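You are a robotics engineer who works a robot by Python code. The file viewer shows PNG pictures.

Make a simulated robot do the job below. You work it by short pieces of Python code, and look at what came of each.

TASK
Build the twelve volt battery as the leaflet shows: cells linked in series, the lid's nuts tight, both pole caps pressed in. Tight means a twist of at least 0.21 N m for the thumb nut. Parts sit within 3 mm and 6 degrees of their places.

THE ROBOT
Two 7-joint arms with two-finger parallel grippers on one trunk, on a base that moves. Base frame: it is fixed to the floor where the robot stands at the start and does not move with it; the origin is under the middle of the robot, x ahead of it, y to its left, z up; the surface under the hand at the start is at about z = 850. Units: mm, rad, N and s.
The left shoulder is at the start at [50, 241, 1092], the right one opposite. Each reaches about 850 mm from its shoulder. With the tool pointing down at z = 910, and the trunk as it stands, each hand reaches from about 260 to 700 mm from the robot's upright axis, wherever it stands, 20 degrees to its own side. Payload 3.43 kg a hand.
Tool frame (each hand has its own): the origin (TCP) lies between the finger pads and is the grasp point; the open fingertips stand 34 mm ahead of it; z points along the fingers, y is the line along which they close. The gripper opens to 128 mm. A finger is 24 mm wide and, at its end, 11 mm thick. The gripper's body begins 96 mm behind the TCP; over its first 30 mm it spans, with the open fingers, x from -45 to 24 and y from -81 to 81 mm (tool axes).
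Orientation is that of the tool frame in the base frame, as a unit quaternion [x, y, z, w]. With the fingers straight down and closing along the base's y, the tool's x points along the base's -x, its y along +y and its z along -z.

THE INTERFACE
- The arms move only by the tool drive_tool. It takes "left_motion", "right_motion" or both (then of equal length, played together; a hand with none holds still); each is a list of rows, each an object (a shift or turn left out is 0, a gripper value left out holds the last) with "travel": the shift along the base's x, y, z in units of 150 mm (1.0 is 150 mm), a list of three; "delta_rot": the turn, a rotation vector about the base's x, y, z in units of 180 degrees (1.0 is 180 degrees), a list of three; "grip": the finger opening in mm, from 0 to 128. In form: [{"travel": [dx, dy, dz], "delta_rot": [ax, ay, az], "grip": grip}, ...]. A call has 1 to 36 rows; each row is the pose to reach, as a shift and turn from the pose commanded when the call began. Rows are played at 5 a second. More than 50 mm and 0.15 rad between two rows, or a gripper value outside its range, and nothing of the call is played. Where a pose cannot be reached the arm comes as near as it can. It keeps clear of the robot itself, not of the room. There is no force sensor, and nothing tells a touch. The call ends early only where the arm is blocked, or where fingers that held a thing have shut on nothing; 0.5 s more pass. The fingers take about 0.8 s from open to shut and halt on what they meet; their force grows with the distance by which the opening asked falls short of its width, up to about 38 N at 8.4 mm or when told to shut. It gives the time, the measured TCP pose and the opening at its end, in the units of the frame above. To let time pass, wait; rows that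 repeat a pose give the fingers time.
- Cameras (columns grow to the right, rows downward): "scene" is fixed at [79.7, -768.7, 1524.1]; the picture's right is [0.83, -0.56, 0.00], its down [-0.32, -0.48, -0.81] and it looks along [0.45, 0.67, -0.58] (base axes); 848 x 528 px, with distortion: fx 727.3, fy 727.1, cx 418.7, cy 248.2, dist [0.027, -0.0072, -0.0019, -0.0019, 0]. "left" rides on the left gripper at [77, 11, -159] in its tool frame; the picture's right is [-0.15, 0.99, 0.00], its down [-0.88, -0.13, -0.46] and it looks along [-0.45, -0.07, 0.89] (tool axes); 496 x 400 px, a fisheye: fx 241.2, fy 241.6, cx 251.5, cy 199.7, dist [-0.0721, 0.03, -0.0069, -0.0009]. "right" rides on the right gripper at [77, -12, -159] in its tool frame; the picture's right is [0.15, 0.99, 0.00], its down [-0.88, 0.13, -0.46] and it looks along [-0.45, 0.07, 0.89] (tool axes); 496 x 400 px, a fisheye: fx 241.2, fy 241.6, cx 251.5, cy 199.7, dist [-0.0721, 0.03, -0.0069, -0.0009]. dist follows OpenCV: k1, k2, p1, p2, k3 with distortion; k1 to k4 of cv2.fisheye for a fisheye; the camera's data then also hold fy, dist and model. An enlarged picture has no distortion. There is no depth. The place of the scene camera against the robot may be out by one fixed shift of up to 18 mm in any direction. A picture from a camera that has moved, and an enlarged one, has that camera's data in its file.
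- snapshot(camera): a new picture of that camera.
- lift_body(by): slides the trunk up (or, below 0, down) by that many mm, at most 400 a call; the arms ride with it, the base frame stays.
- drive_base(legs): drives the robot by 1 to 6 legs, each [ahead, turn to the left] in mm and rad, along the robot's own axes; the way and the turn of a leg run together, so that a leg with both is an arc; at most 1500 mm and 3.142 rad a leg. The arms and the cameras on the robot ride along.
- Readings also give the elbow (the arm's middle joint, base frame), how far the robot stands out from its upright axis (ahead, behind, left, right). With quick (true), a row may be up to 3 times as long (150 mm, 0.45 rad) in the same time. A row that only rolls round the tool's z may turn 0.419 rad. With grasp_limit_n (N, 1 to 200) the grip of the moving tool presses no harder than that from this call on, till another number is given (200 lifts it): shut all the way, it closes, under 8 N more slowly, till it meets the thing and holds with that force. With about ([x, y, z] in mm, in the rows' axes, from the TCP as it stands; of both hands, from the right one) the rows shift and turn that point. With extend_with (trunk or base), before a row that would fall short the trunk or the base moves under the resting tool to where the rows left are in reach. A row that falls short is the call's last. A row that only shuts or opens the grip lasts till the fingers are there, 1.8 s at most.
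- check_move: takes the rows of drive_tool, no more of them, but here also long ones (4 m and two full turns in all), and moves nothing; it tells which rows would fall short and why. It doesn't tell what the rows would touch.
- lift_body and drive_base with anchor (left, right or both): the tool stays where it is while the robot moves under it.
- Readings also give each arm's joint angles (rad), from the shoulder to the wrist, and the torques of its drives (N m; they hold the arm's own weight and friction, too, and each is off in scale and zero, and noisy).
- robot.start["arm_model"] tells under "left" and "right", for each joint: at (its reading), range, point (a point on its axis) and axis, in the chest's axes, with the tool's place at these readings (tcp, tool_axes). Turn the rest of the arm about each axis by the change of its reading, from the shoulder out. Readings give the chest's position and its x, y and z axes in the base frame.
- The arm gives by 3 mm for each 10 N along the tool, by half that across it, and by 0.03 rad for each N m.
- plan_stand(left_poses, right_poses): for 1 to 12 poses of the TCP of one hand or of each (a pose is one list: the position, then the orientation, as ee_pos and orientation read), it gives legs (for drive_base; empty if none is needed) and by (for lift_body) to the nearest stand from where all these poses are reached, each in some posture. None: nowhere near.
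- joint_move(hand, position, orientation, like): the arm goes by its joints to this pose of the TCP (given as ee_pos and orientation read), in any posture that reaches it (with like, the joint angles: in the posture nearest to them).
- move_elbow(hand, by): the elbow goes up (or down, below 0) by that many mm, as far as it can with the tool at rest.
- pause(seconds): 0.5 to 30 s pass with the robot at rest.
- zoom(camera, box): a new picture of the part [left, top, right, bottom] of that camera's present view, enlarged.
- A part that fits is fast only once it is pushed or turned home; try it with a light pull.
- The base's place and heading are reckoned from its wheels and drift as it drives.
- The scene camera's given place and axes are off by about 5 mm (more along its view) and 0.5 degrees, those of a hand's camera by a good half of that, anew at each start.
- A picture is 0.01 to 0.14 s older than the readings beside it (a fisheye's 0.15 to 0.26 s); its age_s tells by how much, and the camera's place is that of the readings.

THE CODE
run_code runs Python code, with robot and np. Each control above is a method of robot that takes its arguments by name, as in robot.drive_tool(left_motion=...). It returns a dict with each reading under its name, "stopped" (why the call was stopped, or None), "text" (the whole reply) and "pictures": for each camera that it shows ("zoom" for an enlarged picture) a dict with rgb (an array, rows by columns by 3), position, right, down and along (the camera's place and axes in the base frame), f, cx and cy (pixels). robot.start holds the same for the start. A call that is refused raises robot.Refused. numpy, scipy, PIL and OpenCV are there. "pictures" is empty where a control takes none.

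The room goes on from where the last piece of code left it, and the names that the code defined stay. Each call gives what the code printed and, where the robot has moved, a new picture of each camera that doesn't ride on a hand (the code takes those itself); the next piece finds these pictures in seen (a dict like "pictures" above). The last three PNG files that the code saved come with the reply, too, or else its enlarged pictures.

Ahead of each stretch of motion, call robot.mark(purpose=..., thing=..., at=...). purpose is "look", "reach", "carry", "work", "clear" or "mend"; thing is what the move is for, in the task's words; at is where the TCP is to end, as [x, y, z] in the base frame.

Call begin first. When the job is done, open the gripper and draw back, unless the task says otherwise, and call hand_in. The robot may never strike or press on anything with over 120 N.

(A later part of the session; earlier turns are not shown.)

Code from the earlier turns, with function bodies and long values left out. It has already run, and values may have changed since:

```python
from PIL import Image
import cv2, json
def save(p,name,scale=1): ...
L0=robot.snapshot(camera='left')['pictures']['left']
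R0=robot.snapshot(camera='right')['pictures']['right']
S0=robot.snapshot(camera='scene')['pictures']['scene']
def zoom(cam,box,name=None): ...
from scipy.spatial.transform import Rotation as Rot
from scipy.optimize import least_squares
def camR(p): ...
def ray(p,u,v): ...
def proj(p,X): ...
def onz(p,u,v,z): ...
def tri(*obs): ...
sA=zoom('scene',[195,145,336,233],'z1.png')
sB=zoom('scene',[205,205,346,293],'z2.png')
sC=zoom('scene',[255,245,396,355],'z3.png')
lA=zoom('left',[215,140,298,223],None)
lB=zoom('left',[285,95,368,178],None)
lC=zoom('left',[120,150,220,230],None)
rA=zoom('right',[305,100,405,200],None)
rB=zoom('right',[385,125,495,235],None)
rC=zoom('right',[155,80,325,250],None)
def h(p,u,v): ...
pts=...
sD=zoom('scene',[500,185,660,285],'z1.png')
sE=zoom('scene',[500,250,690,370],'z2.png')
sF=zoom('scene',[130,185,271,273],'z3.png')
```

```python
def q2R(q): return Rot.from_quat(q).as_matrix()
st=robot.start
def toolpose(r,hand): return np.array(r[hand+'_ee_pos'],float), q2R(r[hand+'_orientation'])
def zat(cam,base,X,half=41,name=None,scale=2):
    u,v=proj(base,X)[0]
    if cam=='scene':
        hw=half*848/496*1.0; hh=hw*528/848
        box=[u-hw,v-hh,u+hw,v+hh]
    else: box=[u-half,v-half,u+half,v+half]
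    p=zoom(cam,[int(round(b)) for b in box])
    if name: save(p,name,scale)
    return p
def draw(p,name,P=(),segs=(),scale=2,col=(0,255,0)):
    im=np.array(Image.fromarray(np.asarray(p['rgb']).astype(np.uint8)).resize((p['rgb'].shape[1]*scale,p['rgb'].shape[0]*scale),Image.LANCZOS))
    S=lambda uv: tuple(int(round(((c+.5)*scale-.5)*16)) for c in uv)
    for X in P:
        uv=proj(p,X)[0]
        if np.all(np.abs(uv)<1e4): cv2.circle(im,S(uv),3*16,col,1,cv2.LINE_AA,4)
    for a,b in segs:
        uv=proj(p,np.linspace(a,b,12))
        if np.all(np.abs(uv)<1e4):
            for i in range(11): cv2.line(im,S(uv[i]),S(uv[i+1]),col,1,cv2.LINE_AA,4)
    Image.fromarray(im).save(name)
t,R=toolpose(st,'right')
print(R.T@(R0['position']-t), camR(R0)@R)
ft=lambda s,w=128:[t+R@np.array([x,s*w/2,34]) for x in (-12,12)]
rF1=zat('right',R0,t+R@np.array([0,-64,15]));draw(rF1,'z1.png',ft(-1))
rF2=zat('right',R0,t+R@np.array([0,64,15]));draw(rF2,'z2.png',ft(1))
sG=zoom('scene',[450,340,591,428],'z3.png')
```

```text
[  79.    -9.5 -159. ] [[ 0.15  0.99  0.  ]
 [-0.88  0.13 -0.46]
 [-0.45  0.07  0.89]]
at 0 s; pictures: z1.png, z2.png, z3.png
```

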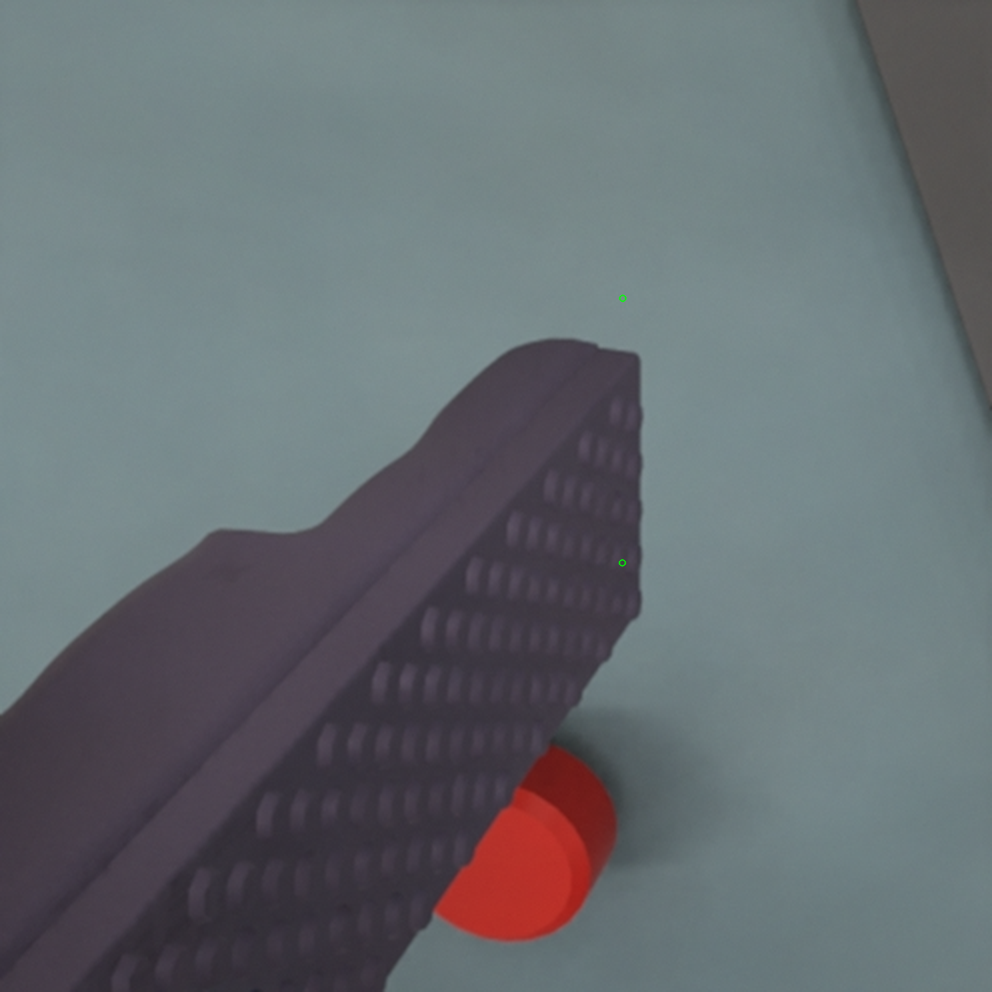

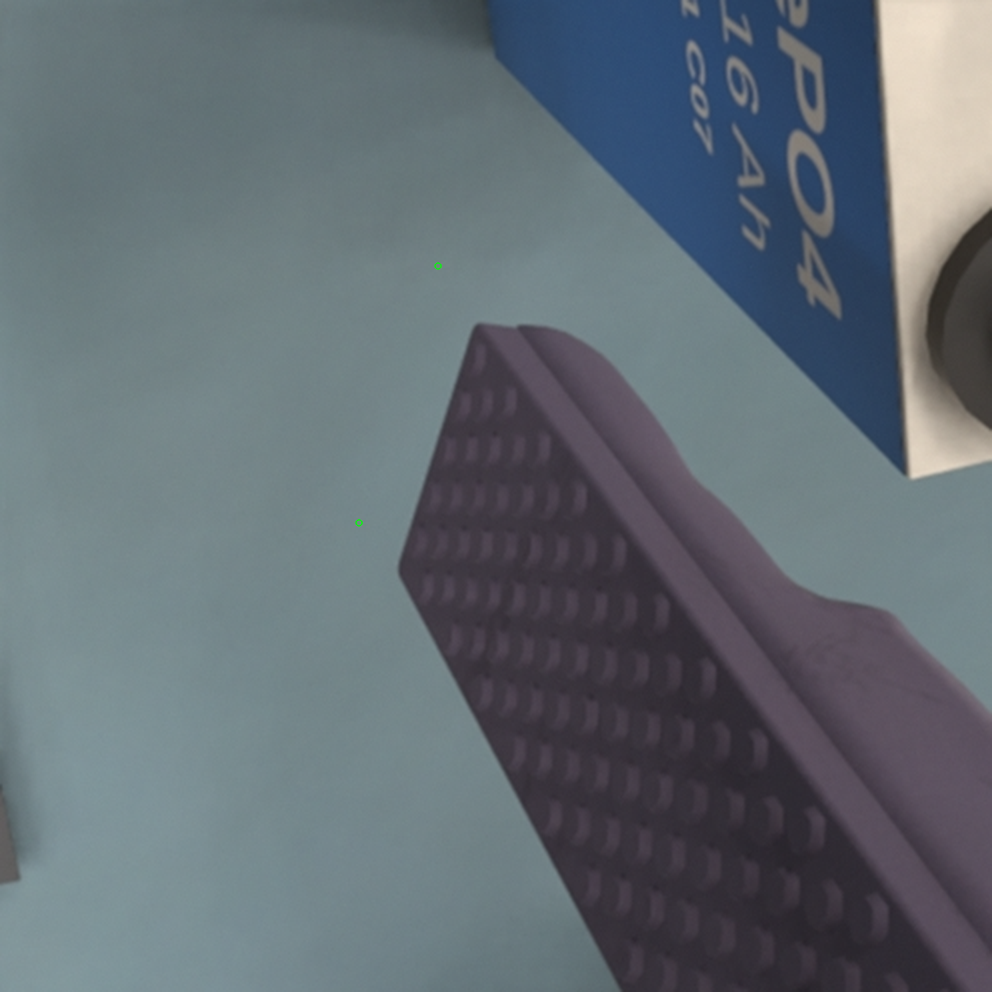

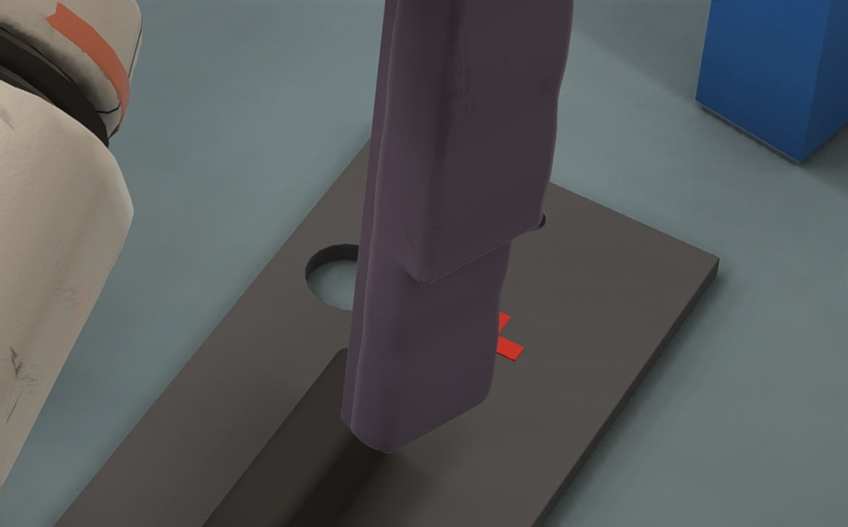

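```python
t,R=toolpose(st,'left')
print(R.T@(L0['position']-t), camR(L0)@R)
lF1=zat('left',L0,t+R@np.array([0,-64,15]));draw(lF1,'z1.png',ft(-1))
lF2=zat('left',L0,t+R@np.array([0,64,15]));draw(lF2,'z2.png',ft(1))
sH=zoom('scene',[115,50,256,138]);draw(sH,'z3.png',ft(1)+ft(-1),scale=1)
```

```text
[  77.97   14.06 -159.  ] [[-0.15  0.99  0.  ]
 [-0.88 -0.13 -0.46]
 [-0.45 -0.07  0.89]]
at 0 s; pictures: z1.png, z2.png, z3.png
```

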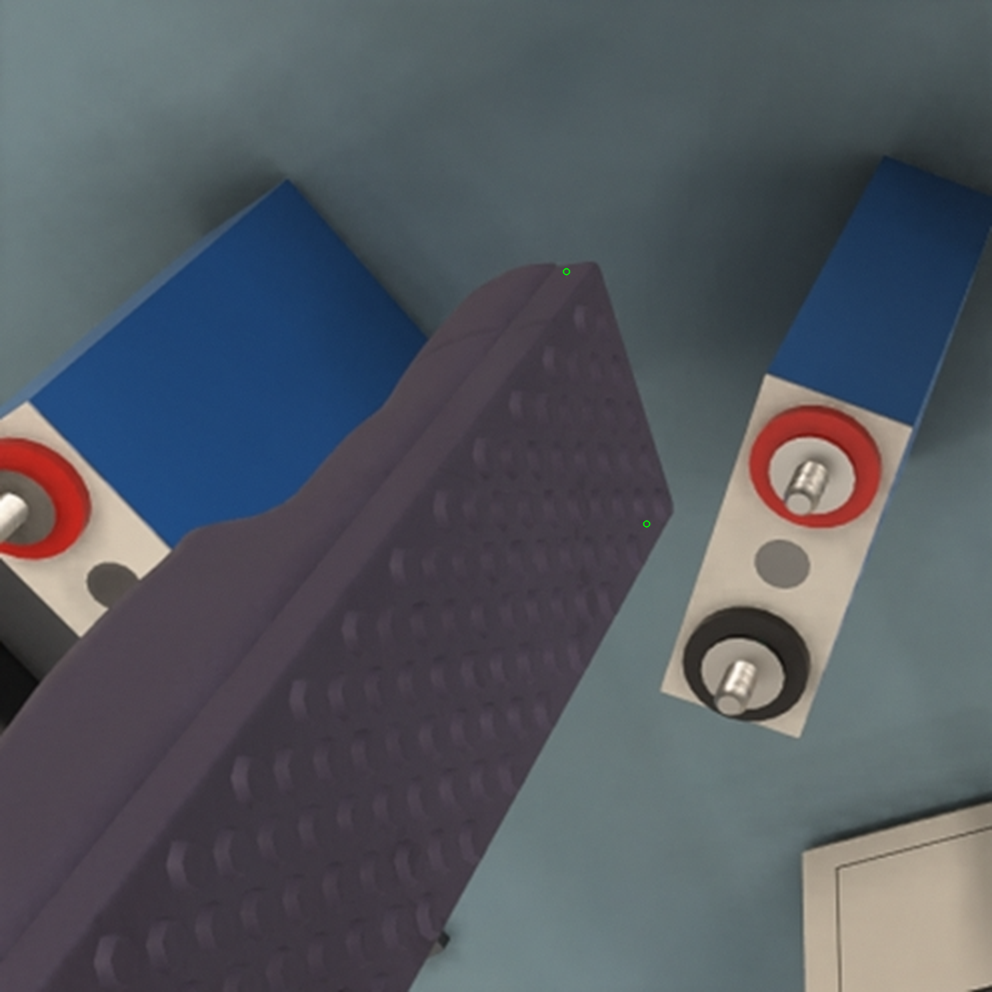

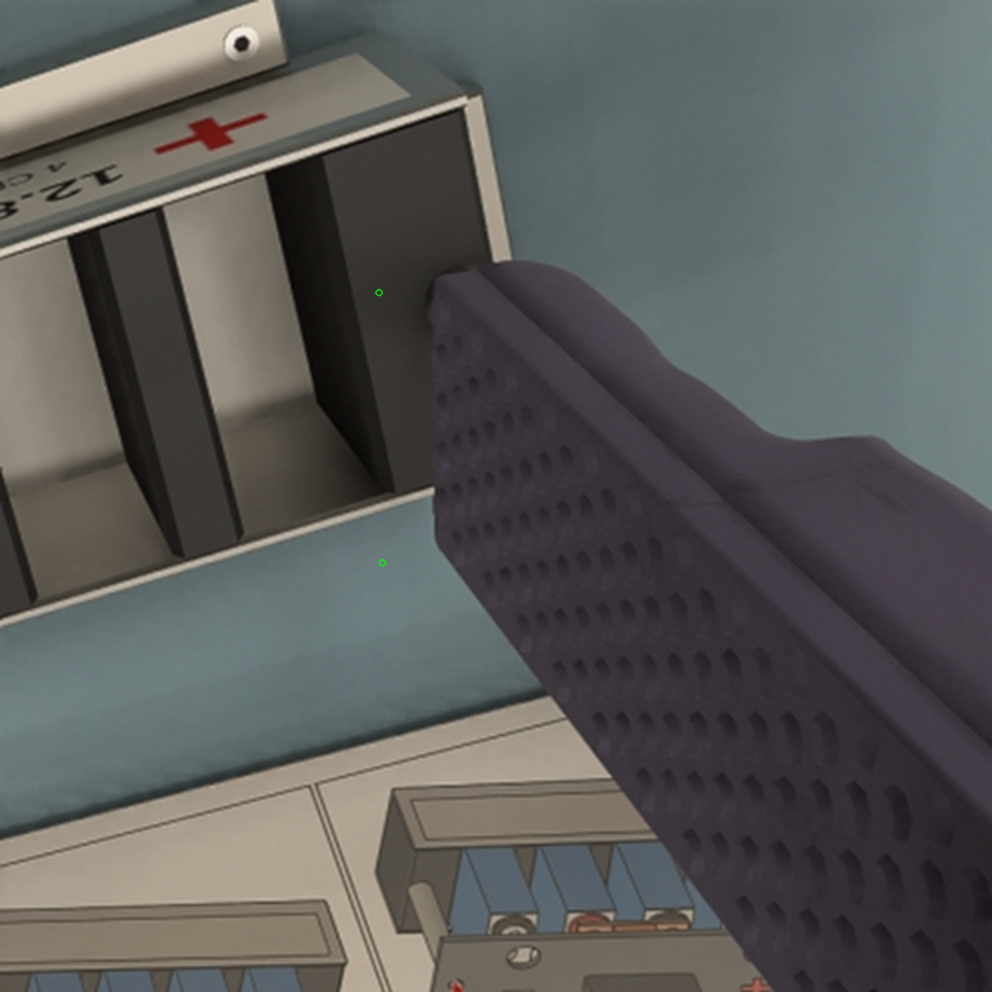

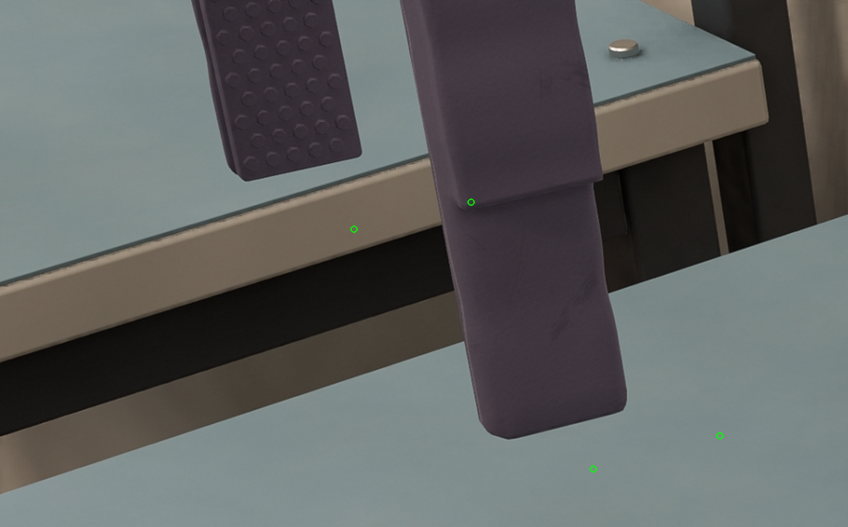

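```python
PV={};PR={};OBS=[]
def par(n,val,sig):
    val=np.atleast_1d(np.array(val,float)); PV[n]=val.copy(); PR[n]=(val.copy(),np.ones_like(val)*np.array(sig,float))
par('cam_scene',np.zeros(6),[12,12,14,.009,.009,.009])
for c in ('left','right'): par('cam_'+c,np.zeros(6),[2.5,2.5,3,.005,.005,.005])
STN={'left':0,'right':0}
CUR=st
def tag(p,cam,r=None):
    r=r or CUR
    p['cam']=cam
    if cam!='scene':
        p['stn']='stn_%s%d'%(cam,STN[cam]); p['tool']=toolpose(r,cam); p['w']=r[cam+'_gripper_width']
    return p
for p in (S0,sA,sB,sC,sD,sE,sF,sG,sH): tag(p,'scene')
for p in (L0,lA,lB,lC,lF1,lF2): tag(p,'left')
for p in (R0,rA,rB,rC,rF1,rF2): tag(p,'right')
def zoom(cam,box,name=None):
    r=robot.zoom(camera=cam,box=box); p=tag(r['pictures']['zoom'],cam)
    if name: save(p,name,1 if cam=='scene' else 2)
    return p
def snap(cam,name=None):
    p=tag(robot.snapshot(camera=cam)['pictures'][cam],cam)
    if name: save(p,name,2)
    return p
def rv(w):
    return cv2.Rodrigues(np.array(w,float))[0]
def campose(p,V,stn=True):
    if 'R_' not in p:
        U,_,Vt=np.linalg.svd(camR(p)); p['R_']=U@Vt
    c=V['cam_'+p['cam']]
    if stn and p.get('stn') in V: c=c+V[p['stn']]
    return np.array(p['position'])+p['R_'].T@c[:3], rv(c[3:]).T@p['R_']
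def cor(p,stn=True):
    o,Rm=campose(p,PV,stn); q=dict(p); q.pop('R_',None); q['position']=o;q['right'],q['down'],q['along']=Rm; return q
def pin(p,o,Rm,X):
    c=(np.atleast_2d(X)-o)@Rm.T
    return np.c_[c[:,0]/c[:,2]*p['f']+p['cx'],c[:,1]/c[:,2]*p['f']+p['cy']]
def needstn(p):
    if 'stn' in p and p['stn'] not in PV: par(p['stn'],np.zeros(6),[.3,.3,.3,.001,.001,.001])
def ob(p,fn,u,v,sig=None,sc=None,stn=True,name=''):
    sc=sc or (1 if p['cam']=='scene' else 2)
    uv=(np.array([u,v],float)+.5)/sc-.5
    sig=sig or (1.2 if p['cam']=='scene' else 0.8)
    if stn: needstn(p)
    OBS.append(dict(name=name,p=p,stn=stn,f=lambda V,o,Rm:(pin(p,o,Rm,fn(V))[0]-uv)/sig))
def Rz(a): c,s=np.cos(a),np.sin(a); return np.array([[c,-s,0],[s,c,0],[0,0,1.]])
def loc(pose,l,z0): return np.array([pose[0],pose[1],z0])+Rz(pose[2])@np.array(l,float)
def solve(free=None,verbose=True,obs=None):
    obs=OBS if obs is None else obs
    names=list(PV) if free is None else list(free)
    sl={};i=0
    for n in names: sl[n]=slice(i,i+len(PV[n])); i+=len(PV[n])
    x0=np.concatenate([PV[n] for n in names]); m=np.concatenate([PR[n][0] for n in names]); s=np.concatenate([PR[n][1] for n in names])
    def parts(x):
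        V=dict(PV); V.update({n:x[sl[n]] for n in names}); cache={}; out=[]
        for o in obs:
            k=(o['p']['cam'],o['p'].get('stn'),o['stn'])
            if k not in cache: cache[k]=campose(o['p'],V,o['stn'])
            out.append(o['f'](V,*cache[k]))
        return out
    F=lambda x: np.concatenate(parts(x)+[(x-m)/s])
    r=least_squares(F,x0,x_scale=np.minimum(s,1),loss='soft_l1',f_scale=2.5,max_nfev=40)
    sd=np.sqrt(np.diag(np.linalg.pinv(r.jac.T@r.jac)))
    for n in names: PV[n]=r.x[sl[n]].copy()
    if verbose:
        for n in names:
            if verbose is True or n in verbose: print(n,np.array2string(PV[n],precision=4),'+-',np.array2string(sd[sl[n]],precision=3))
        ps=parts(r.x); print('rms',np.sqrt(np.mean(np.concatenate(ps)**2)))
        for i,(o,e) in enumerate(zip(obs,ps)):
            if np.sqrt(np.mean(e**2))>2.2: print('  big',i,o['name'],o['p']['cam'],o['p'].get('stn'),e[:4])
par('zt',[850],3)
par('fing',[11.5,0.5,34],[1,1,0.7])
def fing(p,sx,sy,hand=None,r=None):
    t,R=p['tool'] if hand is None else toolpose(r,hand); w=p['w'] if hand is None else r[hand+'_gripper_width']
    return lambda V: t+R@np.array([sx*V['fing'][0],sy*(w/2+V['fing'][1]),V['fing'][2]])
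for p,sx,sy,u,v in [(rF1,1,-1,640,354),(rF1,-1,-1,640,613),(rF2,1,1,476,323),(rF2,-1,1,398,572),(lF1,1,-1,597,261),(lF1,-1,-1,674,510),(lF2,1,1,434,277),(lF2,-1,1,435,543)]:
    ob(p,fing(p,sx,sy),u,v,stn=False,sig=1.2,name='fing')
ob(sH,fing(sH,1,1,'left',st),245,182,sig=3,name='fingS');ob(sH,fing(sH,-1,1,'left',st),363,156,sig=3,name='fingS')
ob(sG,fing(sG,1,-1,'right',st),341,418,sig=3,name='fingS')
par('cell',[70,27,120,44,136],5)  # L,T,H,stud pitch,stud top
par('A',[425,-119,-.54],[30,30,1]);par('B',[414,-247,.1],[30,30,1]);par('C',[600,-350,.26],[60,60,1]);par('D',[730,-280,.9],[60,60,1])
def cc(n,sx,sy,top=1): return lambda V: loc(V[n],[sx*V['cell'][0]/2,sy*V['cell'][1]/2,V['cell'][2] if top else 1.0],V['zt'][0])
def cs(n,sx): return lambda V: loc(V[n],[sx*V['cell'][3]/2,0,V['cell'][4] if sx else V['cell'][2]+.2],V['zt'][0])
for p,f,u,v in [(sC,cs('A',-1),432,54),(lC,cs('A',-1),796,588),(rB,cs('A',-1),642,843),(sC,cs('A',1),606,49),(lC,cs('A',1),740,747),(rB,cs('A',1),543,908),
 (sC,cs('A',0),521.5,102),(lC,cs('A',0),782,636),(rB,cs('A',0),559,866),(sC,cc('A',-1,-1),383,140),(lC,cc('A',-1,-1),768,486),(sC,cc('A',-1,1),388,76),(lC,cc('A',-1,1),886,528),
 (sC,cc('A',1,1),657,69),(lC,cc('A',1,1),795,774),(sC,cc('A',1,-1),660,133),(lC,cc('A',1,-1),686,738),(sC,cc('A',-1,-1,0),415,483),(lC,cc('A',-1,-1,0),864,313),(lC,cc('A',-1,1,0),955,348),(rA,cc('A',-1,-1,0),931,425),
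 (sC,cs('B',-1),676,385),(lC,cs('B',-1),143,612),(rA,cs('B',-1),597,486),(rA,cs('B',1),602,855),(rA,cs('B',0),529,639),(sC,cc('B',-1,1),596,450),(lC,cc('B',-1,1),184,507),(rA,cc('B',-1,1),646,305),
 (rA,cc('B',-1,-1),394,374),(lC,cc('B',-1,-1),97,566),(rA,cc('B',1,-1),431,918),(rA,cc('B',1,1),645,866),(rA,cc('B',-1,-1,0),114,278),(rA,cc('B',1,-1,0),165,648),(rA,cc('B',-1,1,0),268,231),(lC,cc('B',-1,1,0),388,331),
 (sE,cs('C',-1),424,105),(sE,cs('C',1),514,36),(sE,cs('C',0),462.5,116),(sE,cc('C',-1,1),349,152),(sE,cc('C',-1,-1),433,195),(sE,cc('C',1,-1),573,83),(sE,cc('C',1,1),490,43),(sE,cc('C',-1,1,0),297,469),(sE,cc('C',-1,-1,0),375,514),
 (sD,cs('D',-1),682,140),(sD,cs('D',1),657,55),(sD,cc('D',-1,1),625,219),(sD,cc('D',-1,-1),733,224),(sD,cc('D',1,1),591,74),(sD,cc('D',1,-1),693,79)]:
    ob(p,f,u,v,name='cell %d %d'%(u,v))
par('case',[406,53,.184],[30,30,1])
par('cs',[38,110,58,100,148,165,48,79,10],10) # half depth, half length, H, post v, shoulder z, tip z, screw u, v, z
def K(fn): return lambda V: loc(V['case'],fn(V['cs']),V['zt'][0])
tipR=K(lambda c:[0,-c[3],c[5]]);tipL=K(lambda c:[0,c[3],c[5]]);shR=K(lambda c:[0,-c[3],c[4]]);shL=K(lambda c:[0,c[3],c[4]])
scR=K(lambda c:[-c[6],-c[7],c[8]]);scL=K(lambda c:[-c[6],c[7],c[8]])
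kc=lambda su,sv:K(lambda c:[su*c[0],sv*c[1],c[2]])
for p,f,u,v in [(sA,tipR,714,389),(lA,tipR,211,849),(rB,tipR,820,927),(sB,tipR,655,30),(sA,tipL,195,69),(sA,shL,205.5,131),(sA,shR,721,459),(lA,shR,220.5,794),
 (sC,scR,236,322),(lA,scR,286,206),(rB,scR,566,749),(sB,scL,110,347),(lB,scL,230,548),(rB,scL,799,741),(sF,scL,554,466),
 (sB,kc(-1,1),46,118),(sB,kc(1,1),306,3),(sB,kc(-1,-1),574,505),(lA,kc(-1,-1),133,391),(lA,kc(1,-1),286,757),(lB,kc(-1,1),436,596)]:
    ob(p,f,u,v,name='case %d %d'%(u,v))
import time;t0=time.time();solve();print(time.time()-t0)
```

```text
cam_scene [-0.498  -3.7713 11.4103 -0.0207  0.0126  0.081 ] +- [3.499 4.109 4.095 0.005 0.004 0.006]
cam_left [-2.6129  2.7598 -4.5467  0.0105 -0.0058  0.0117] +- [0.596 1.008 2.121 0.003 0.002 0.002]
cam_right [-2.4865 -5.6738 -5.2149  0.0015  0.0002 -0.0034] +- [0.524 0.904 2.107 0.002 0.002 0.002]
zt [854.1333] +- [2.124]
fing [12.3483  3.3997 37.1145] +- [0.198 0.808 1.822]
cell [ 69.625   26.5897 119.4418  43.9158 135.1955] +- [0.257 0.155 0.649 0.316 0.714]
A [ 416.0957 -124.5434   -0.5614] +- [1.202 0.539 0.006]
B [ 403.4761 -245.0505    0.4252] +- [1.217 0.453 0.003]
C [ 629.6263 -345.5492    0.067 ] +- [3.177 2.38  0.015]
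D [ 747.3775 -279.5933    0.8286] +- [4.156 3.679 0.007]
stn_left0 [-0.4559 -0.1963 -0.2179  0.0013 -0.0012  0.0017] +- [0.372 0.311 0.312 0.001 0.001 0.001]
stn_right0 [ 0.0274 -1.9679 -0.5256  0.0036  0.0004 -0.0009] +- [0.297 0.956 0.387 0.002 0.001 0.001]
case [404.4781  51.3106   0.1424] +- [1.25  1.096 0.005]
cs [ 39.5659 109.3046  58.7968 102.2042 143.0543 160.8774  52.5171  80.4066  12.9237] +- [0.373 0.779 0.817 0.839 0.934 0.939 0.616 0.972 1.238]
rms 8.576909908187233
  big 2 fing right stn_right0 [0.59 4.02]
  big 3 fing right stn_right0 [-0.66  4.95]
  big 4 fing left stn_left0 [0.4  3.16]
  big 5 fing left stn_left0 [1.91 3.95]
  big 6 fing left stn_left0 [-0.61 -4.87]
  big 7 fing left stn_left0 [ 1.16 -2.93]
  big 8 fingS scene None [-18.7   30.03]
  big 9 fingS scene None [-17.91  25.98]
  big 10 fingS scene None [ 34.28 -27.83]
  big 11 cell 432 54 scene None [-2.05 -2.73]
  big 12 cell 796 588 left stn_left0 [-1.29 -3.25]
  big 14 cell 606 49 scene None [ -3.46 -12.88]
  big 17 cell 521 102 scene None [ 1.21 -9.86]
  big 20 cell 383 140 scene None [ 2.96 -2.9 ]
  big 24 cell 657 69 scene None [ -0.87 -18.97]
  big 26 cell 660 133 scene None [  0.06 -19.99]
  big 27 cell 686 738 left stn_left0 [-2.5  -2.71]
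  big 28 cell 415 483 scene None [27.04 -8.59]
  big 32 cell 676 385 scene None [ 22.31 -19.53]
  big 33 cell 143 612 left stn_left0 [3.97 4.09]
  big 37 cell 596 450 scene None [ 28.23 -15.82]
  big 38 cell 184 507 left stn_left0 [-0.81  4.03]
  big 41 cell 97 566 left stn_left0 [1.86 4.47]
  big 47 cell 388 331 left stn_left0 [2.68 3.84]
  big 48 cell 424 105 scene None [-11.83   3.1 ]
  big 50 cell 462 116 scene None [-4.41  1.  ]
  big 51 cell 349 152 scene None [-13.27   2.2 ]
  big 52 cell 433 195 scene None [-15.37   5.37]
  big 53 cell 573 83 scene None [ 4.65 -1.07]
  big 54 cell 490 43 scene None [ 6.02 -3.29]
  big 55 cell 297 469 scene None [5.79 3.85]
  big 56 cell 375 514 scene None [2.85 7.21]
  big 57 cell 682 140 scene None [-1.22 12.07]
  big 59 cell 625 219 scene None [-1.23 16.48]
  big 60 cell 733 224 scene None [ 3.6  12.92]
  big 61 cell 591 74 scene None [-1.47  4.51]
  big 63 case 714 389 scene None [-8.93 -0.76]
  big 65 case 820 927 right stn_right0 [-7.41  5.88]
  big 66 case 655 30 scene None [-8.77 -0.34]
  big 67 case 195 69 scene None [-22.22  11.09]
  big 68 case 205 131 scene None [-17.52  13.08]
  big 69 case 721 459 scene None [-4.69 -1.46]
  big 71 case 236 322 scene None [ 7.93 -6.11]
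  big 72 case 286 206 left stn_left0 [-1.41 -5.56]
  big 73 case 566 749 right stn_right0 [5.13 1.07]
  big 75 case 230 548 left stn_left0 [13.64  3.12]
  big 76 case 799 741 right stn_right0 [4.97 7.37]
  big 78 case 46 118 scene None [ 2.31 13.94]
  big 79 case 306 3 scene None [ 3.38 -3.38]
  big 80 case 574 505 scene None [14.65 -0.24]
  big 81 case 133 391 left stn_left0 [ 2.9  -2.23]
  big 82 case 286 757 left stn_left0 [-1.51  8.87]
  big 83 case 436 596 left stn_left0 [11.46 11.64]
3.3542497158050537
at 0 s; pictures: none, as the robot has not moved
```

```python
def solve(free=None,verbose=True,obs=None,it=8):
    obs=OBS if obs is None else obs
    names=list(PV) if free is None else list(free)
    sl={};i=0
    for n in names: sl[n]=slice(i,i+len(PV[n])); i+=len(PV[n])
    x=np.concatenate([PV[n] for n in names]); m=np.concatenate([PR[n][0] for n in names]); s=np.concatenate([PR[n][1] for n in names])
    class Tr(dict):
        def __getitem__(self,k): self.used.add(k); return dict.__getitem__(self,k)
    def ev(o,V): return o['f'](V,*campose(o['p'],V,o['stn']))
    for o in obs:
        T=Tr(PV);T.used=set();ev(o,T);o['used']=[n for n in T.used if n in sl]
    for k in range(it):
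        V=dict(PV); V.update({n:x[sl[n]].copy() for n in names})
        H=np.diag(1/s**2); g=(x-m)/s**2
        for o in obs:
            e=ev(o,V); cols=[];idx=[]
            for n in o['used']:
                for j in range(len(V[n])):
                    V[n][j]+=1e-5; cols.append((ev(o,V)-e)/1e-5); V[n][j]-=1e-5; idx.append(sl[n].start+j)
            if not idx: continue
            J=np.array(cols).T; w=np.ones(len(e)) if k<2 else 1/np.sqrt(1+(e/2.)**2)
            H[np.ix_(idx,idx)]+=J.T@(J*w[:,None]); g[idx]+=J.T@(w*e)
        x=x-np.linalg.solve(H,g)
    global COV,SL
    COV=np.linalg.inv(H);SL=sl; sd=np.sqrt(np.diag(COV))
    for n in names: PV[n]=x[sl[n]].copy()
    if verbose:
        for n in names:
            if verbose is True or n in verbose: print(n,np.array2string(PV[n],precision=4),'+-',np.array2string(sd[sl[n]],precision=3))
        ps=[ev(o,PV) for o in obs]; print('rms',np.sqrt(np.mean(np.concatenate(ps)**2)))
        for i,(o,e) in enumerate(zip(obs,ps)):
            if np.sqrt(np.mean(e**2))>2.2: print('  big',i,o['name'],o['p']['cam'],o['p'].get('stn'),e[:4])
t0=time.time();solve();print(time.time()-t0)
```

```text
cam_scene [11.5486  9.8895 21.9054  0.0069  0.0028 -0.0002] +- [1.145 1.289 1.211 0.001 0.001 0.001]
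cam_left [-3.5081  1.8143  0.3658  0.0029  0.      0.0006] +- [0.411 0.491 0.825 0.002 0.002 0.001]
cam_right [-2.5309 -3.9715 -0.038   0.0024  0.0003  0.003 ] +- [0.35  0.435 0.784 0.001 0.001 0.001]
zt [851.7859] +- [0.914]
fing [11.7747  0.9047 33.9452] +- [0.082 0.193 0.649]
cell [ 69.7764  26.7732 118.3411  43.9429 134.2701] +- [0.162 0.116 0.33  0.198 0.361]
A [ 424.2423 -122.2081   -0.5402] +- [0.341 0.397 0.003]
B [ 411.0155 -243.7069    0.4201] +- [0.336 0.367 0.002]
C [ 671.7916 -312.9643    0.201 ] +- [0.696 0.571 0.004]
D [ 800.4385 -227.1573    0.8848] +- [0.964 0.758 0.004]
stn_left0 [ 0.096  -0.0842 -0.0007  0.0004  0.0004 -0.0001] +- [0.291 0.271 0.285 0.001 0.001 0.001]
stn_right0 [-0.1687  0.0991 -0.0448 -0.0003 -0.0003  0.0003] +- [0.28  0.256 0.286 0.001 0.001 0.001]
case [405.4136  51.3863   0.1825] +- [0.389 0.524 0.001]
cs [ 38.2267 107.7565  59.0041  99.9781 143.7697 160.9439  47.3855  78.9157   8.291 ] +- [0.148 0.214 0.37  0.233 0.419 0.406 0.222 0.212 0.385]
rms 0.6425742188583187
  big 58 cell 657 55 scene None [ 0.86 -3.22]
0.5837874412536621
at 0 s; pictures: none, as the robot has not moved
```

```python
zt=PV['zt'][0]
Sc=cor(S0);Lc=cor(L0);Rc=cor(R0)
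def oz(p,u,v,z,sc=None):
    sc=sc or (1 if p['cam']=='scene' else 2)
    return onz(cor(p),(u+.5)/sc-.5,(v+.5)/sc-.5,z)
for n,u,v,z in [('nutR',1391,836,16),('capR',1217,909,16),('nutL',358,402,16),('link1',355,497,16),('link2',543,348,16),('link3',1110,607,16),
 ('tab',150,470,0),('tab',470,780,0),('tabFR',1664,675,0),('tabFL',563,157,0),('tabR',1355,1050,0),('leafBL',567,403,3),('leafBR',950,625,3)]:
    print(n,oz(S0,u,v,zt+z,2))
for n,u,v in [('lid c',254,186),('lid c',568,100),('lid c',737,890),('lid c',501,937),('hole-',423,198),('hole+',609.5,883),('big-',551,327.5),('big+',656.5,771)]:
    print(n,oz(rC,u,v,zt+4))
for n,u,v in [('leaf br',799,866)]: print(n,oz(lC,u,v,zt+3))
print('table edge',oz(R0,198,145,zt),oz(R0,530,87,zt),oz(L0,912,120,zt))
print('leaf top-left', tri((Sc,688/2,59/2),))if 0 else None
sI=zoom('scene',[585,395,726,483],'z1.png')
sJ=zoom('scene',[415,400,600,525],'z2.png')
rD=zoom('right',[230,225,312,307],'z3.png')
```

```text
nutR [ 675.14 -472.58  867.79]
capR [ 555.1  -453.95  867.79]
nutL [347.33 315.87 867.79]
link1 [299.2  183.39 867.79]
link2 [513.04 315.13 867.79]
link3 [ 682.87 -231.62  867.79]
tab [183.52 332.55 851.79]
tab [ 261.75 -123.26  851.79]
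tabFR [ 952.19 -474.32  851.79]
tabFL [732.01 740.24 851.79]
tabR [ 559.63 -546.99  851.79]
leafBL [498.36 238.92 854.79]
leafBR [ 590.19 -173.64  854.79]
lid c [ 397.09 -428.07  855.79]
lid c [ 369.04 -358.27  855.79]
lid c [ 576.11 -275.87  855.79]
lid c [ 604.42 -345.95  855.79]
hole- [ 394.02 -388.92  855.79]
hole+ [ 579.14 -315.28  855.79]
big- [ 418.6  -355.38  855.79]
big+ [ 537.99 -307.9   855.79]
leaf br [ 561.32 -177.67  854.79]
table edge [ 351.83 -583.95  851.79] [ 308.88 -349.6   851.79] [127.12 623.78 851.79]
at 0 s; pictures: z1.png, z2.png, z3.png
```

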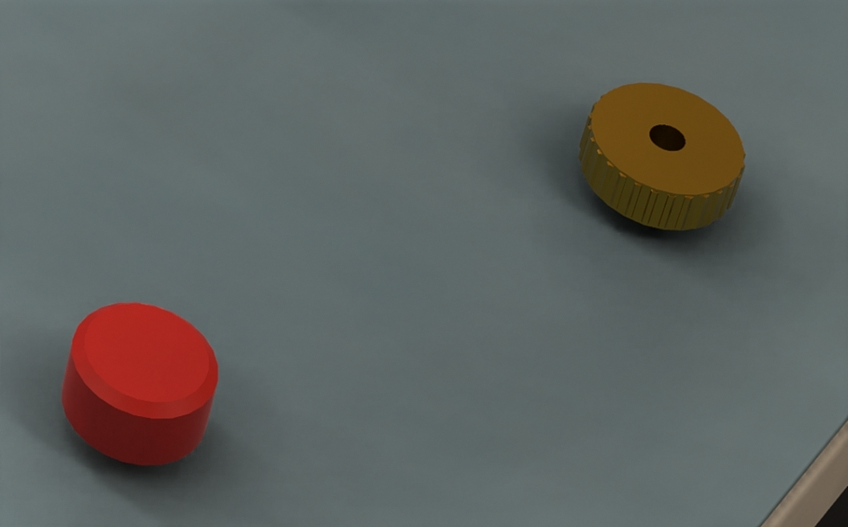

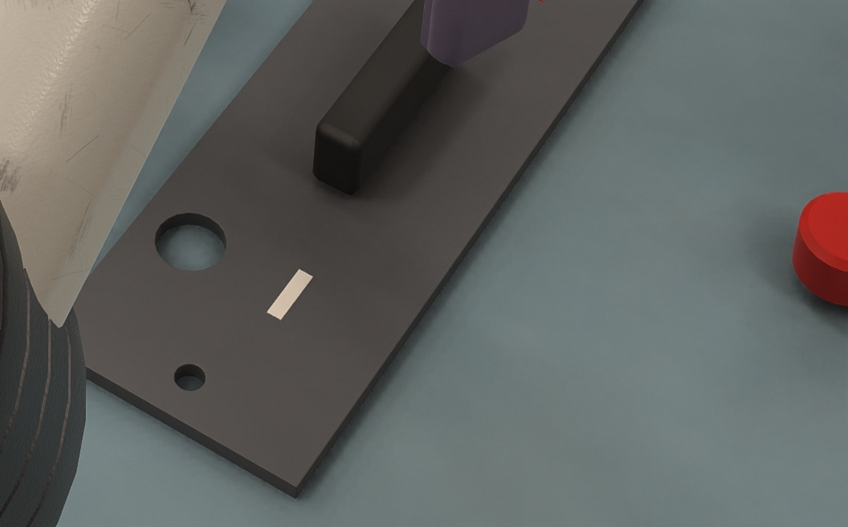

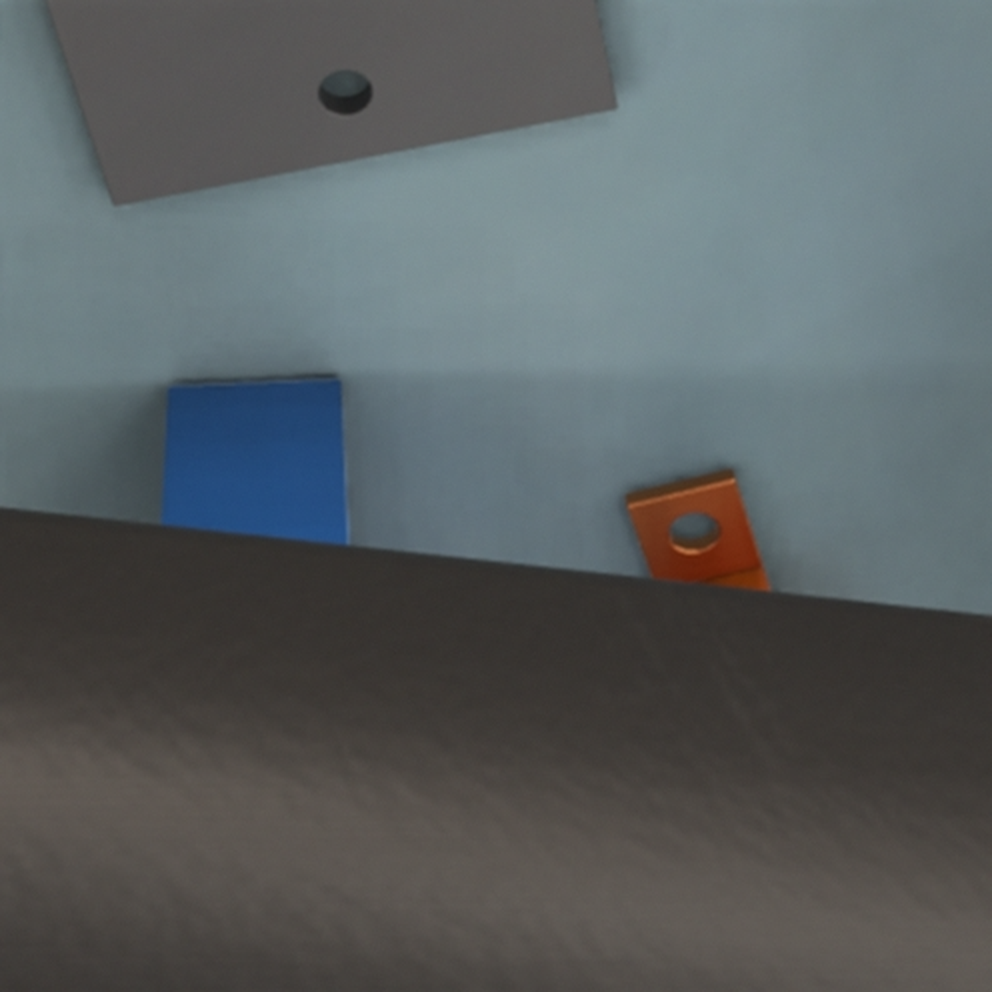

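```python
for u,v in [(97,330),(65,215),(45,165),(43,495),(120,510),(188,525)]:
    o,d=ray(Sc,u,v); print((u,v),[o+d*(y-o[1])/d[1] for y in (-120,0,120)])
AM=st['arm_model']
def fk(hand,q):
    m=AM[hand]; Rr=np.eye(3); tt=np.zeros(3); pts=[]
    for i in range(7):
        p=np.array(m['point'][i]); a=np.array(m['axis'][i]); pts.append(Rr@p+tt)
        Ri=rv(a/np.linalg.norm(a)*(q[i]-m['at'][i])); tt=tt+Rr@(p-Ri@p); Rr=Rr@Ri
    return Rr@np.array(m['tcp'])+tt, Rr@np.array(m['tool_axes']).T, pts
R_DOWN=np.diag([-1.,1,-1])
def Rt(psi,tilt=0): return Rz(np.radians(psi))@R_DOWN@rv([0,np.radians(tilt),0])
def quat(R): return Rot.from_matrix(R).as_quat().tolist()
def pose(p,psi,tilt=0): return [float(x) for x in p]+quat(Rt(psi,tilt))
for nm,ps in [('D',[pose([800,-227,975],-39.3)]),('D2',[pose([800,-227,975],-219.3)]),('C',[pose([672,-313,975],-78.5)]),('nutR',[pose([675,-473,890],0)]),('link3',[pose([683,-232,890],20)]),
   ('all',[pose([800,-227,975],-219.3),pose([675,-473,890],0),pose([394,115,1100],-79.5),pose([394,115,975],-79.5)])]:
    r=robot.plan_stand(right_poses=ps); print(nm,r['text'])
zoom('scene',[0,90,330,528],'z1.png');zoom('right',[280,0,460,110],'z2.png');zoom('left',[100,0,380,150],'z3.png');
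```

```text
(97, 330) [array([ 139.47, -120.  , 1006.65]), array([147.55,   0.  , 914.27]), array([155.63, 120.  , 821.89])]
(65, 215) [array([ 144.93, -120.  , 1143.02]), array([ 154.03,    0.  , 1076.01]), array([ 163.13,  120.  , 1008.99])]
(45, 165) [array([ 142.54, -120.  , 1195.14]), array([ 151.19,    0.  , 1137.82]), array([ 159.84,  120.  , 1080.5 ])]
(43, 495) [array([  37.09, -120.  ,  817.04]), array([ 26.13,   0.  , 689.39]), array([ 15.17, 120.  , 561.74])]
(120, 510) [array([ 101.31, -120.  ,  738.22]), array([102.3 ,   0.  , 595.91]), array([103.28, 120.  , 453.6 ])]
(188, 525) [array([ 168.7 , -120.  ,  651.67]), array([182.23,   0.  , 493.25]), array([195.75, 120.  , 334.84])]
D legs: [[0.0, -1.326], [309.2, 0.0], [0.0, 2.897]]
by: 100.0
D2 legs: [[0.0, -1.326], [309.2, 0.0], [0.0, 2.897]]
by: 100.0
C legs: [[0.0, -0.785], [106.1, 0.0], [0.0, 1.047]]
by: 100.0
nutR legs: [[0.0, -1.25], [237.2, 0.0], [0.0, 1.511]]
by: 0.0
link3 legs: [[75.0, 0.0], [0.0, 0.262]]
by: 0.0
all legs: [[0.0, -0.785], [106.1, 0.0], [0.0, 1.309]]
by: 100.0
at 0 s; pictures: scene, z1.png, z2.png, z3.png
```

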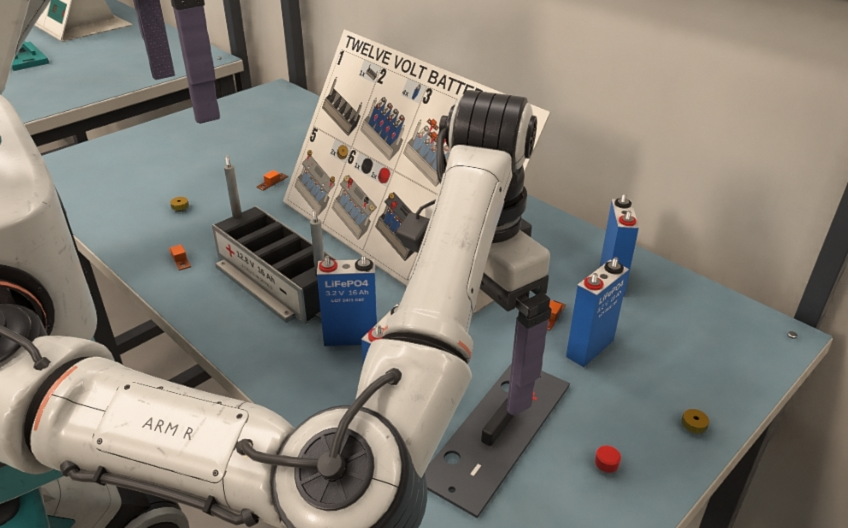

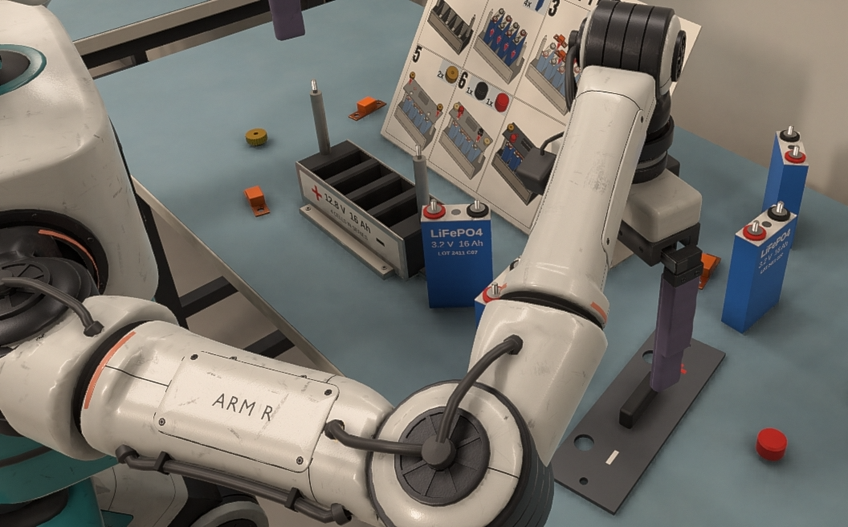

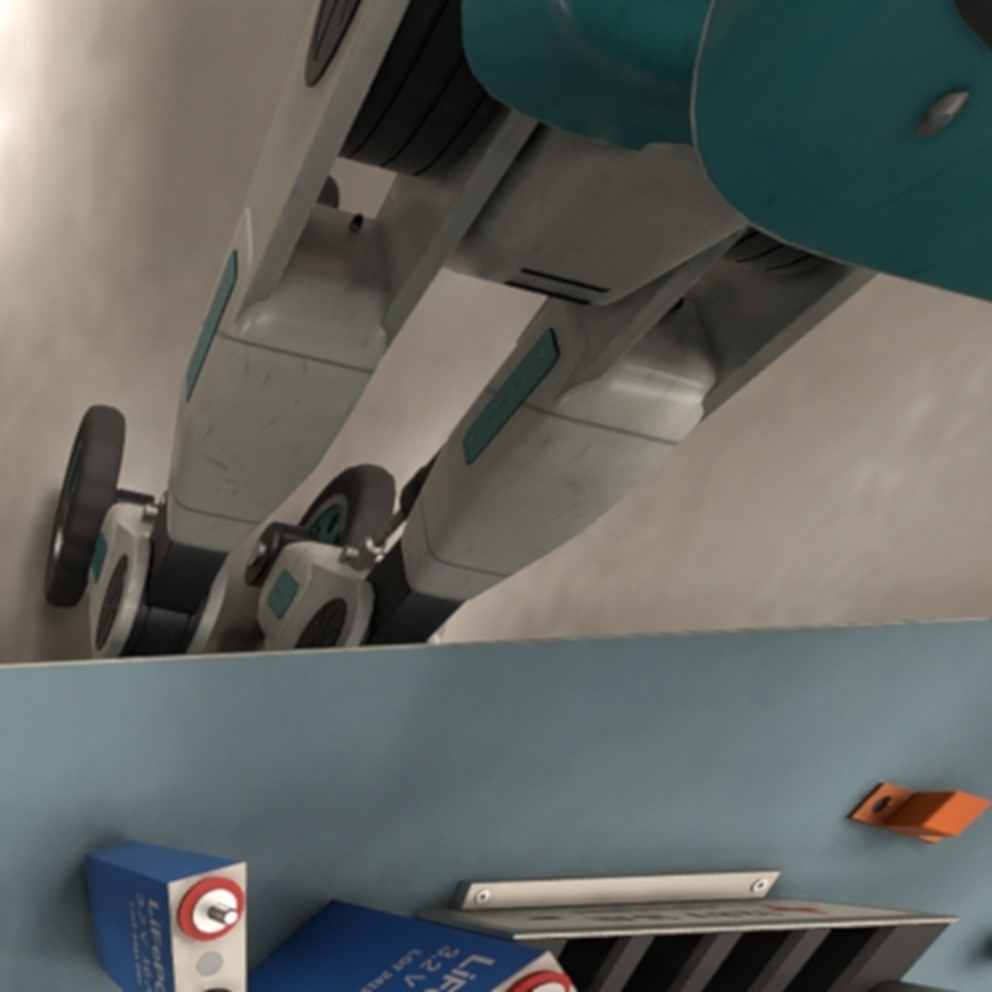

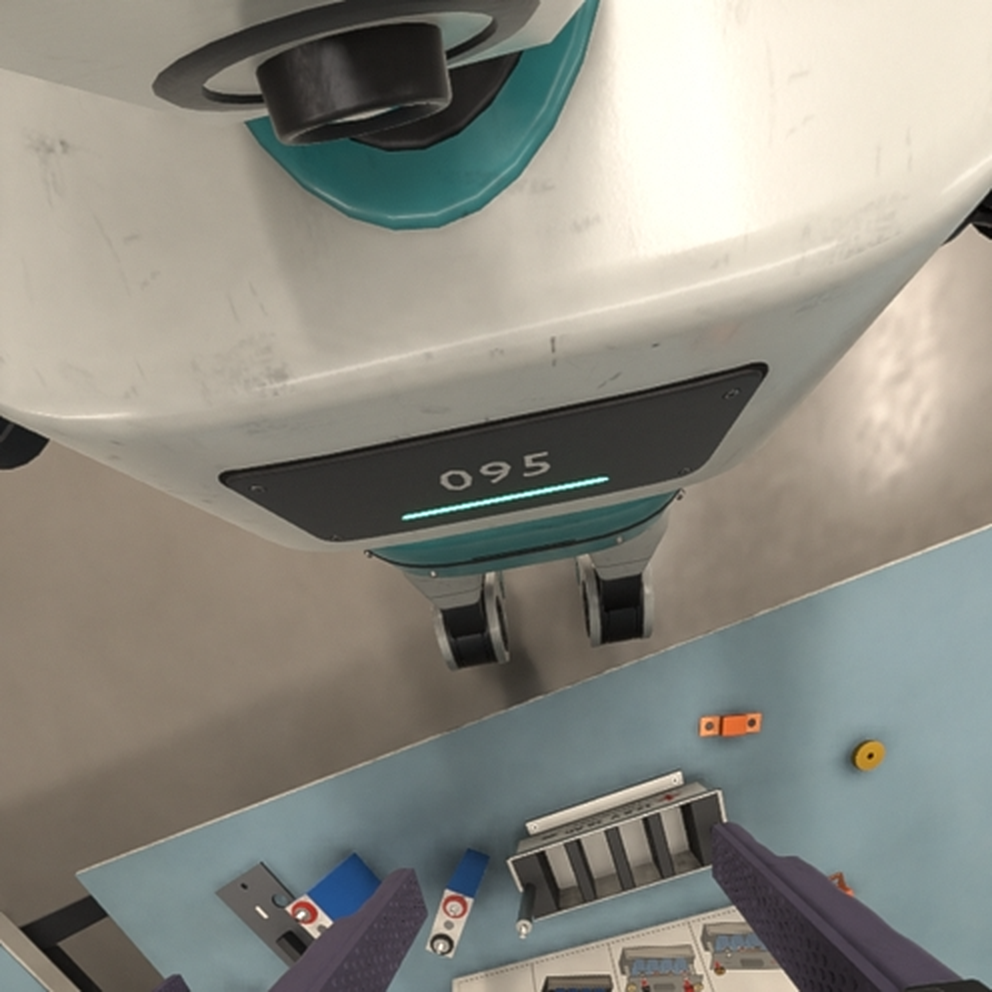

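```python
rW=zoom('right',[330,0,496,140],'z1.png')
lW=zoom('left',[165,10,315,100],'z2.png')
sW=zoom('scene',[0,420,200,528],'z3.png')
print(rW['f'],lW['f'])
```

```text
263.9 553.2
at 0 s; pictures: z1.png, z2.png, z3.png
```

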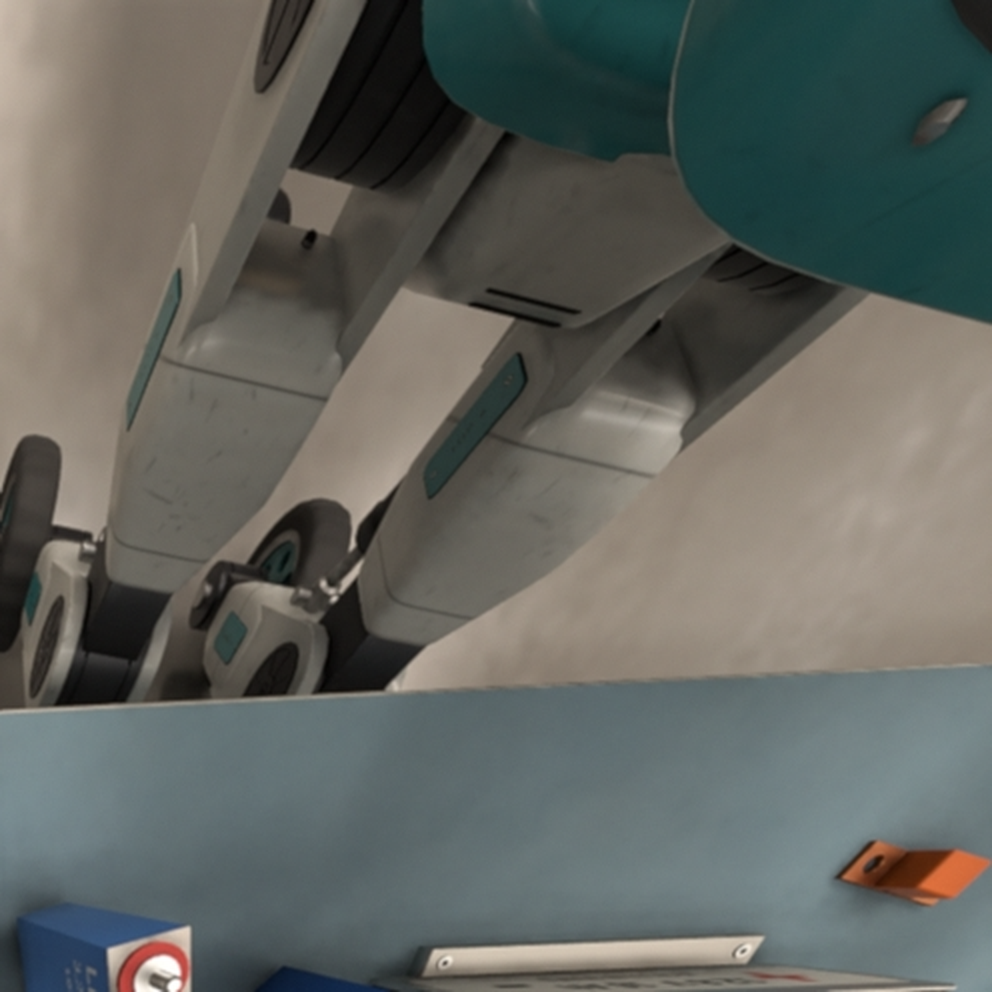

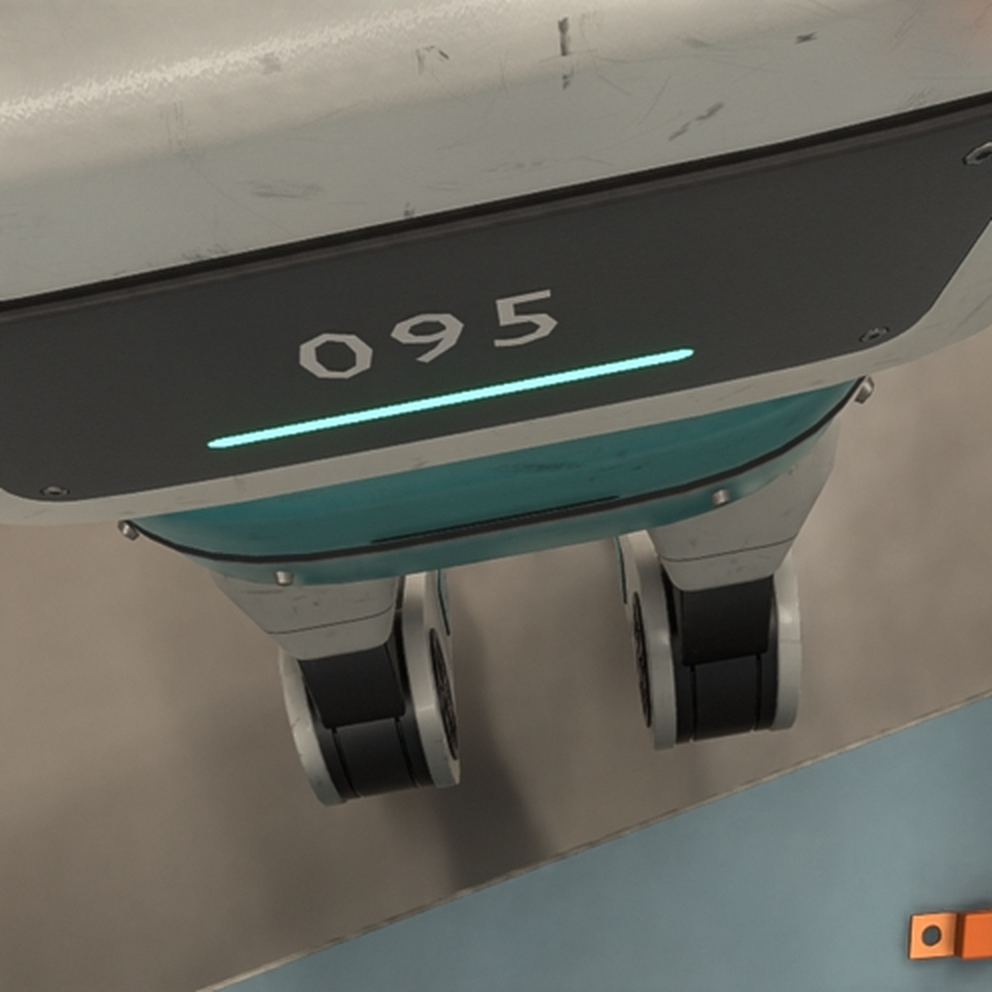

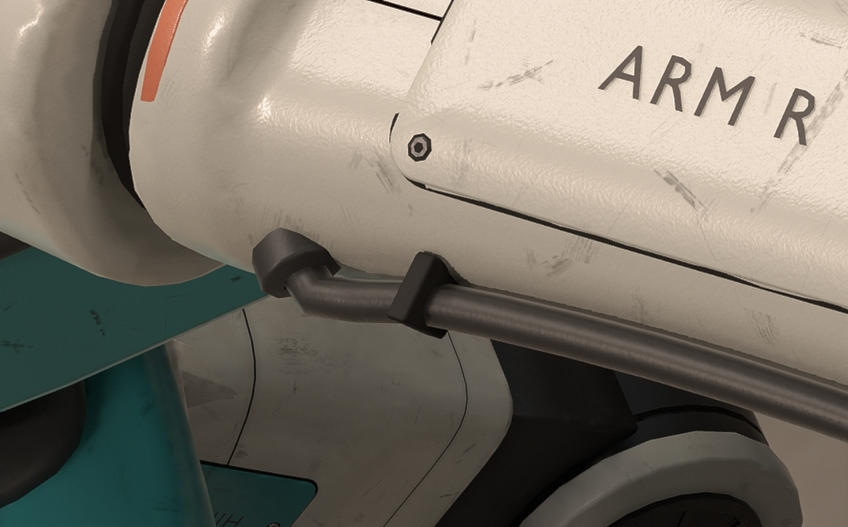

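```python
lS=zoom('left',[245,135,327,217],'z1.png')
def gam(p,name,g=0.5,scale=2,box=None):
    a=(np.asarray(p['rgb'])/255.)**g*255
    im=Image.fromarray(a.astype(np.uint8))
    if box: im=im.crop(box)
    im.resize((im.width*scale,im.height*scale),Image.LANCZOS).save(name)
gam(sB,'z2.png',0.5)
```

```text
at 0 s; pictures: z1.png, z2.png
```

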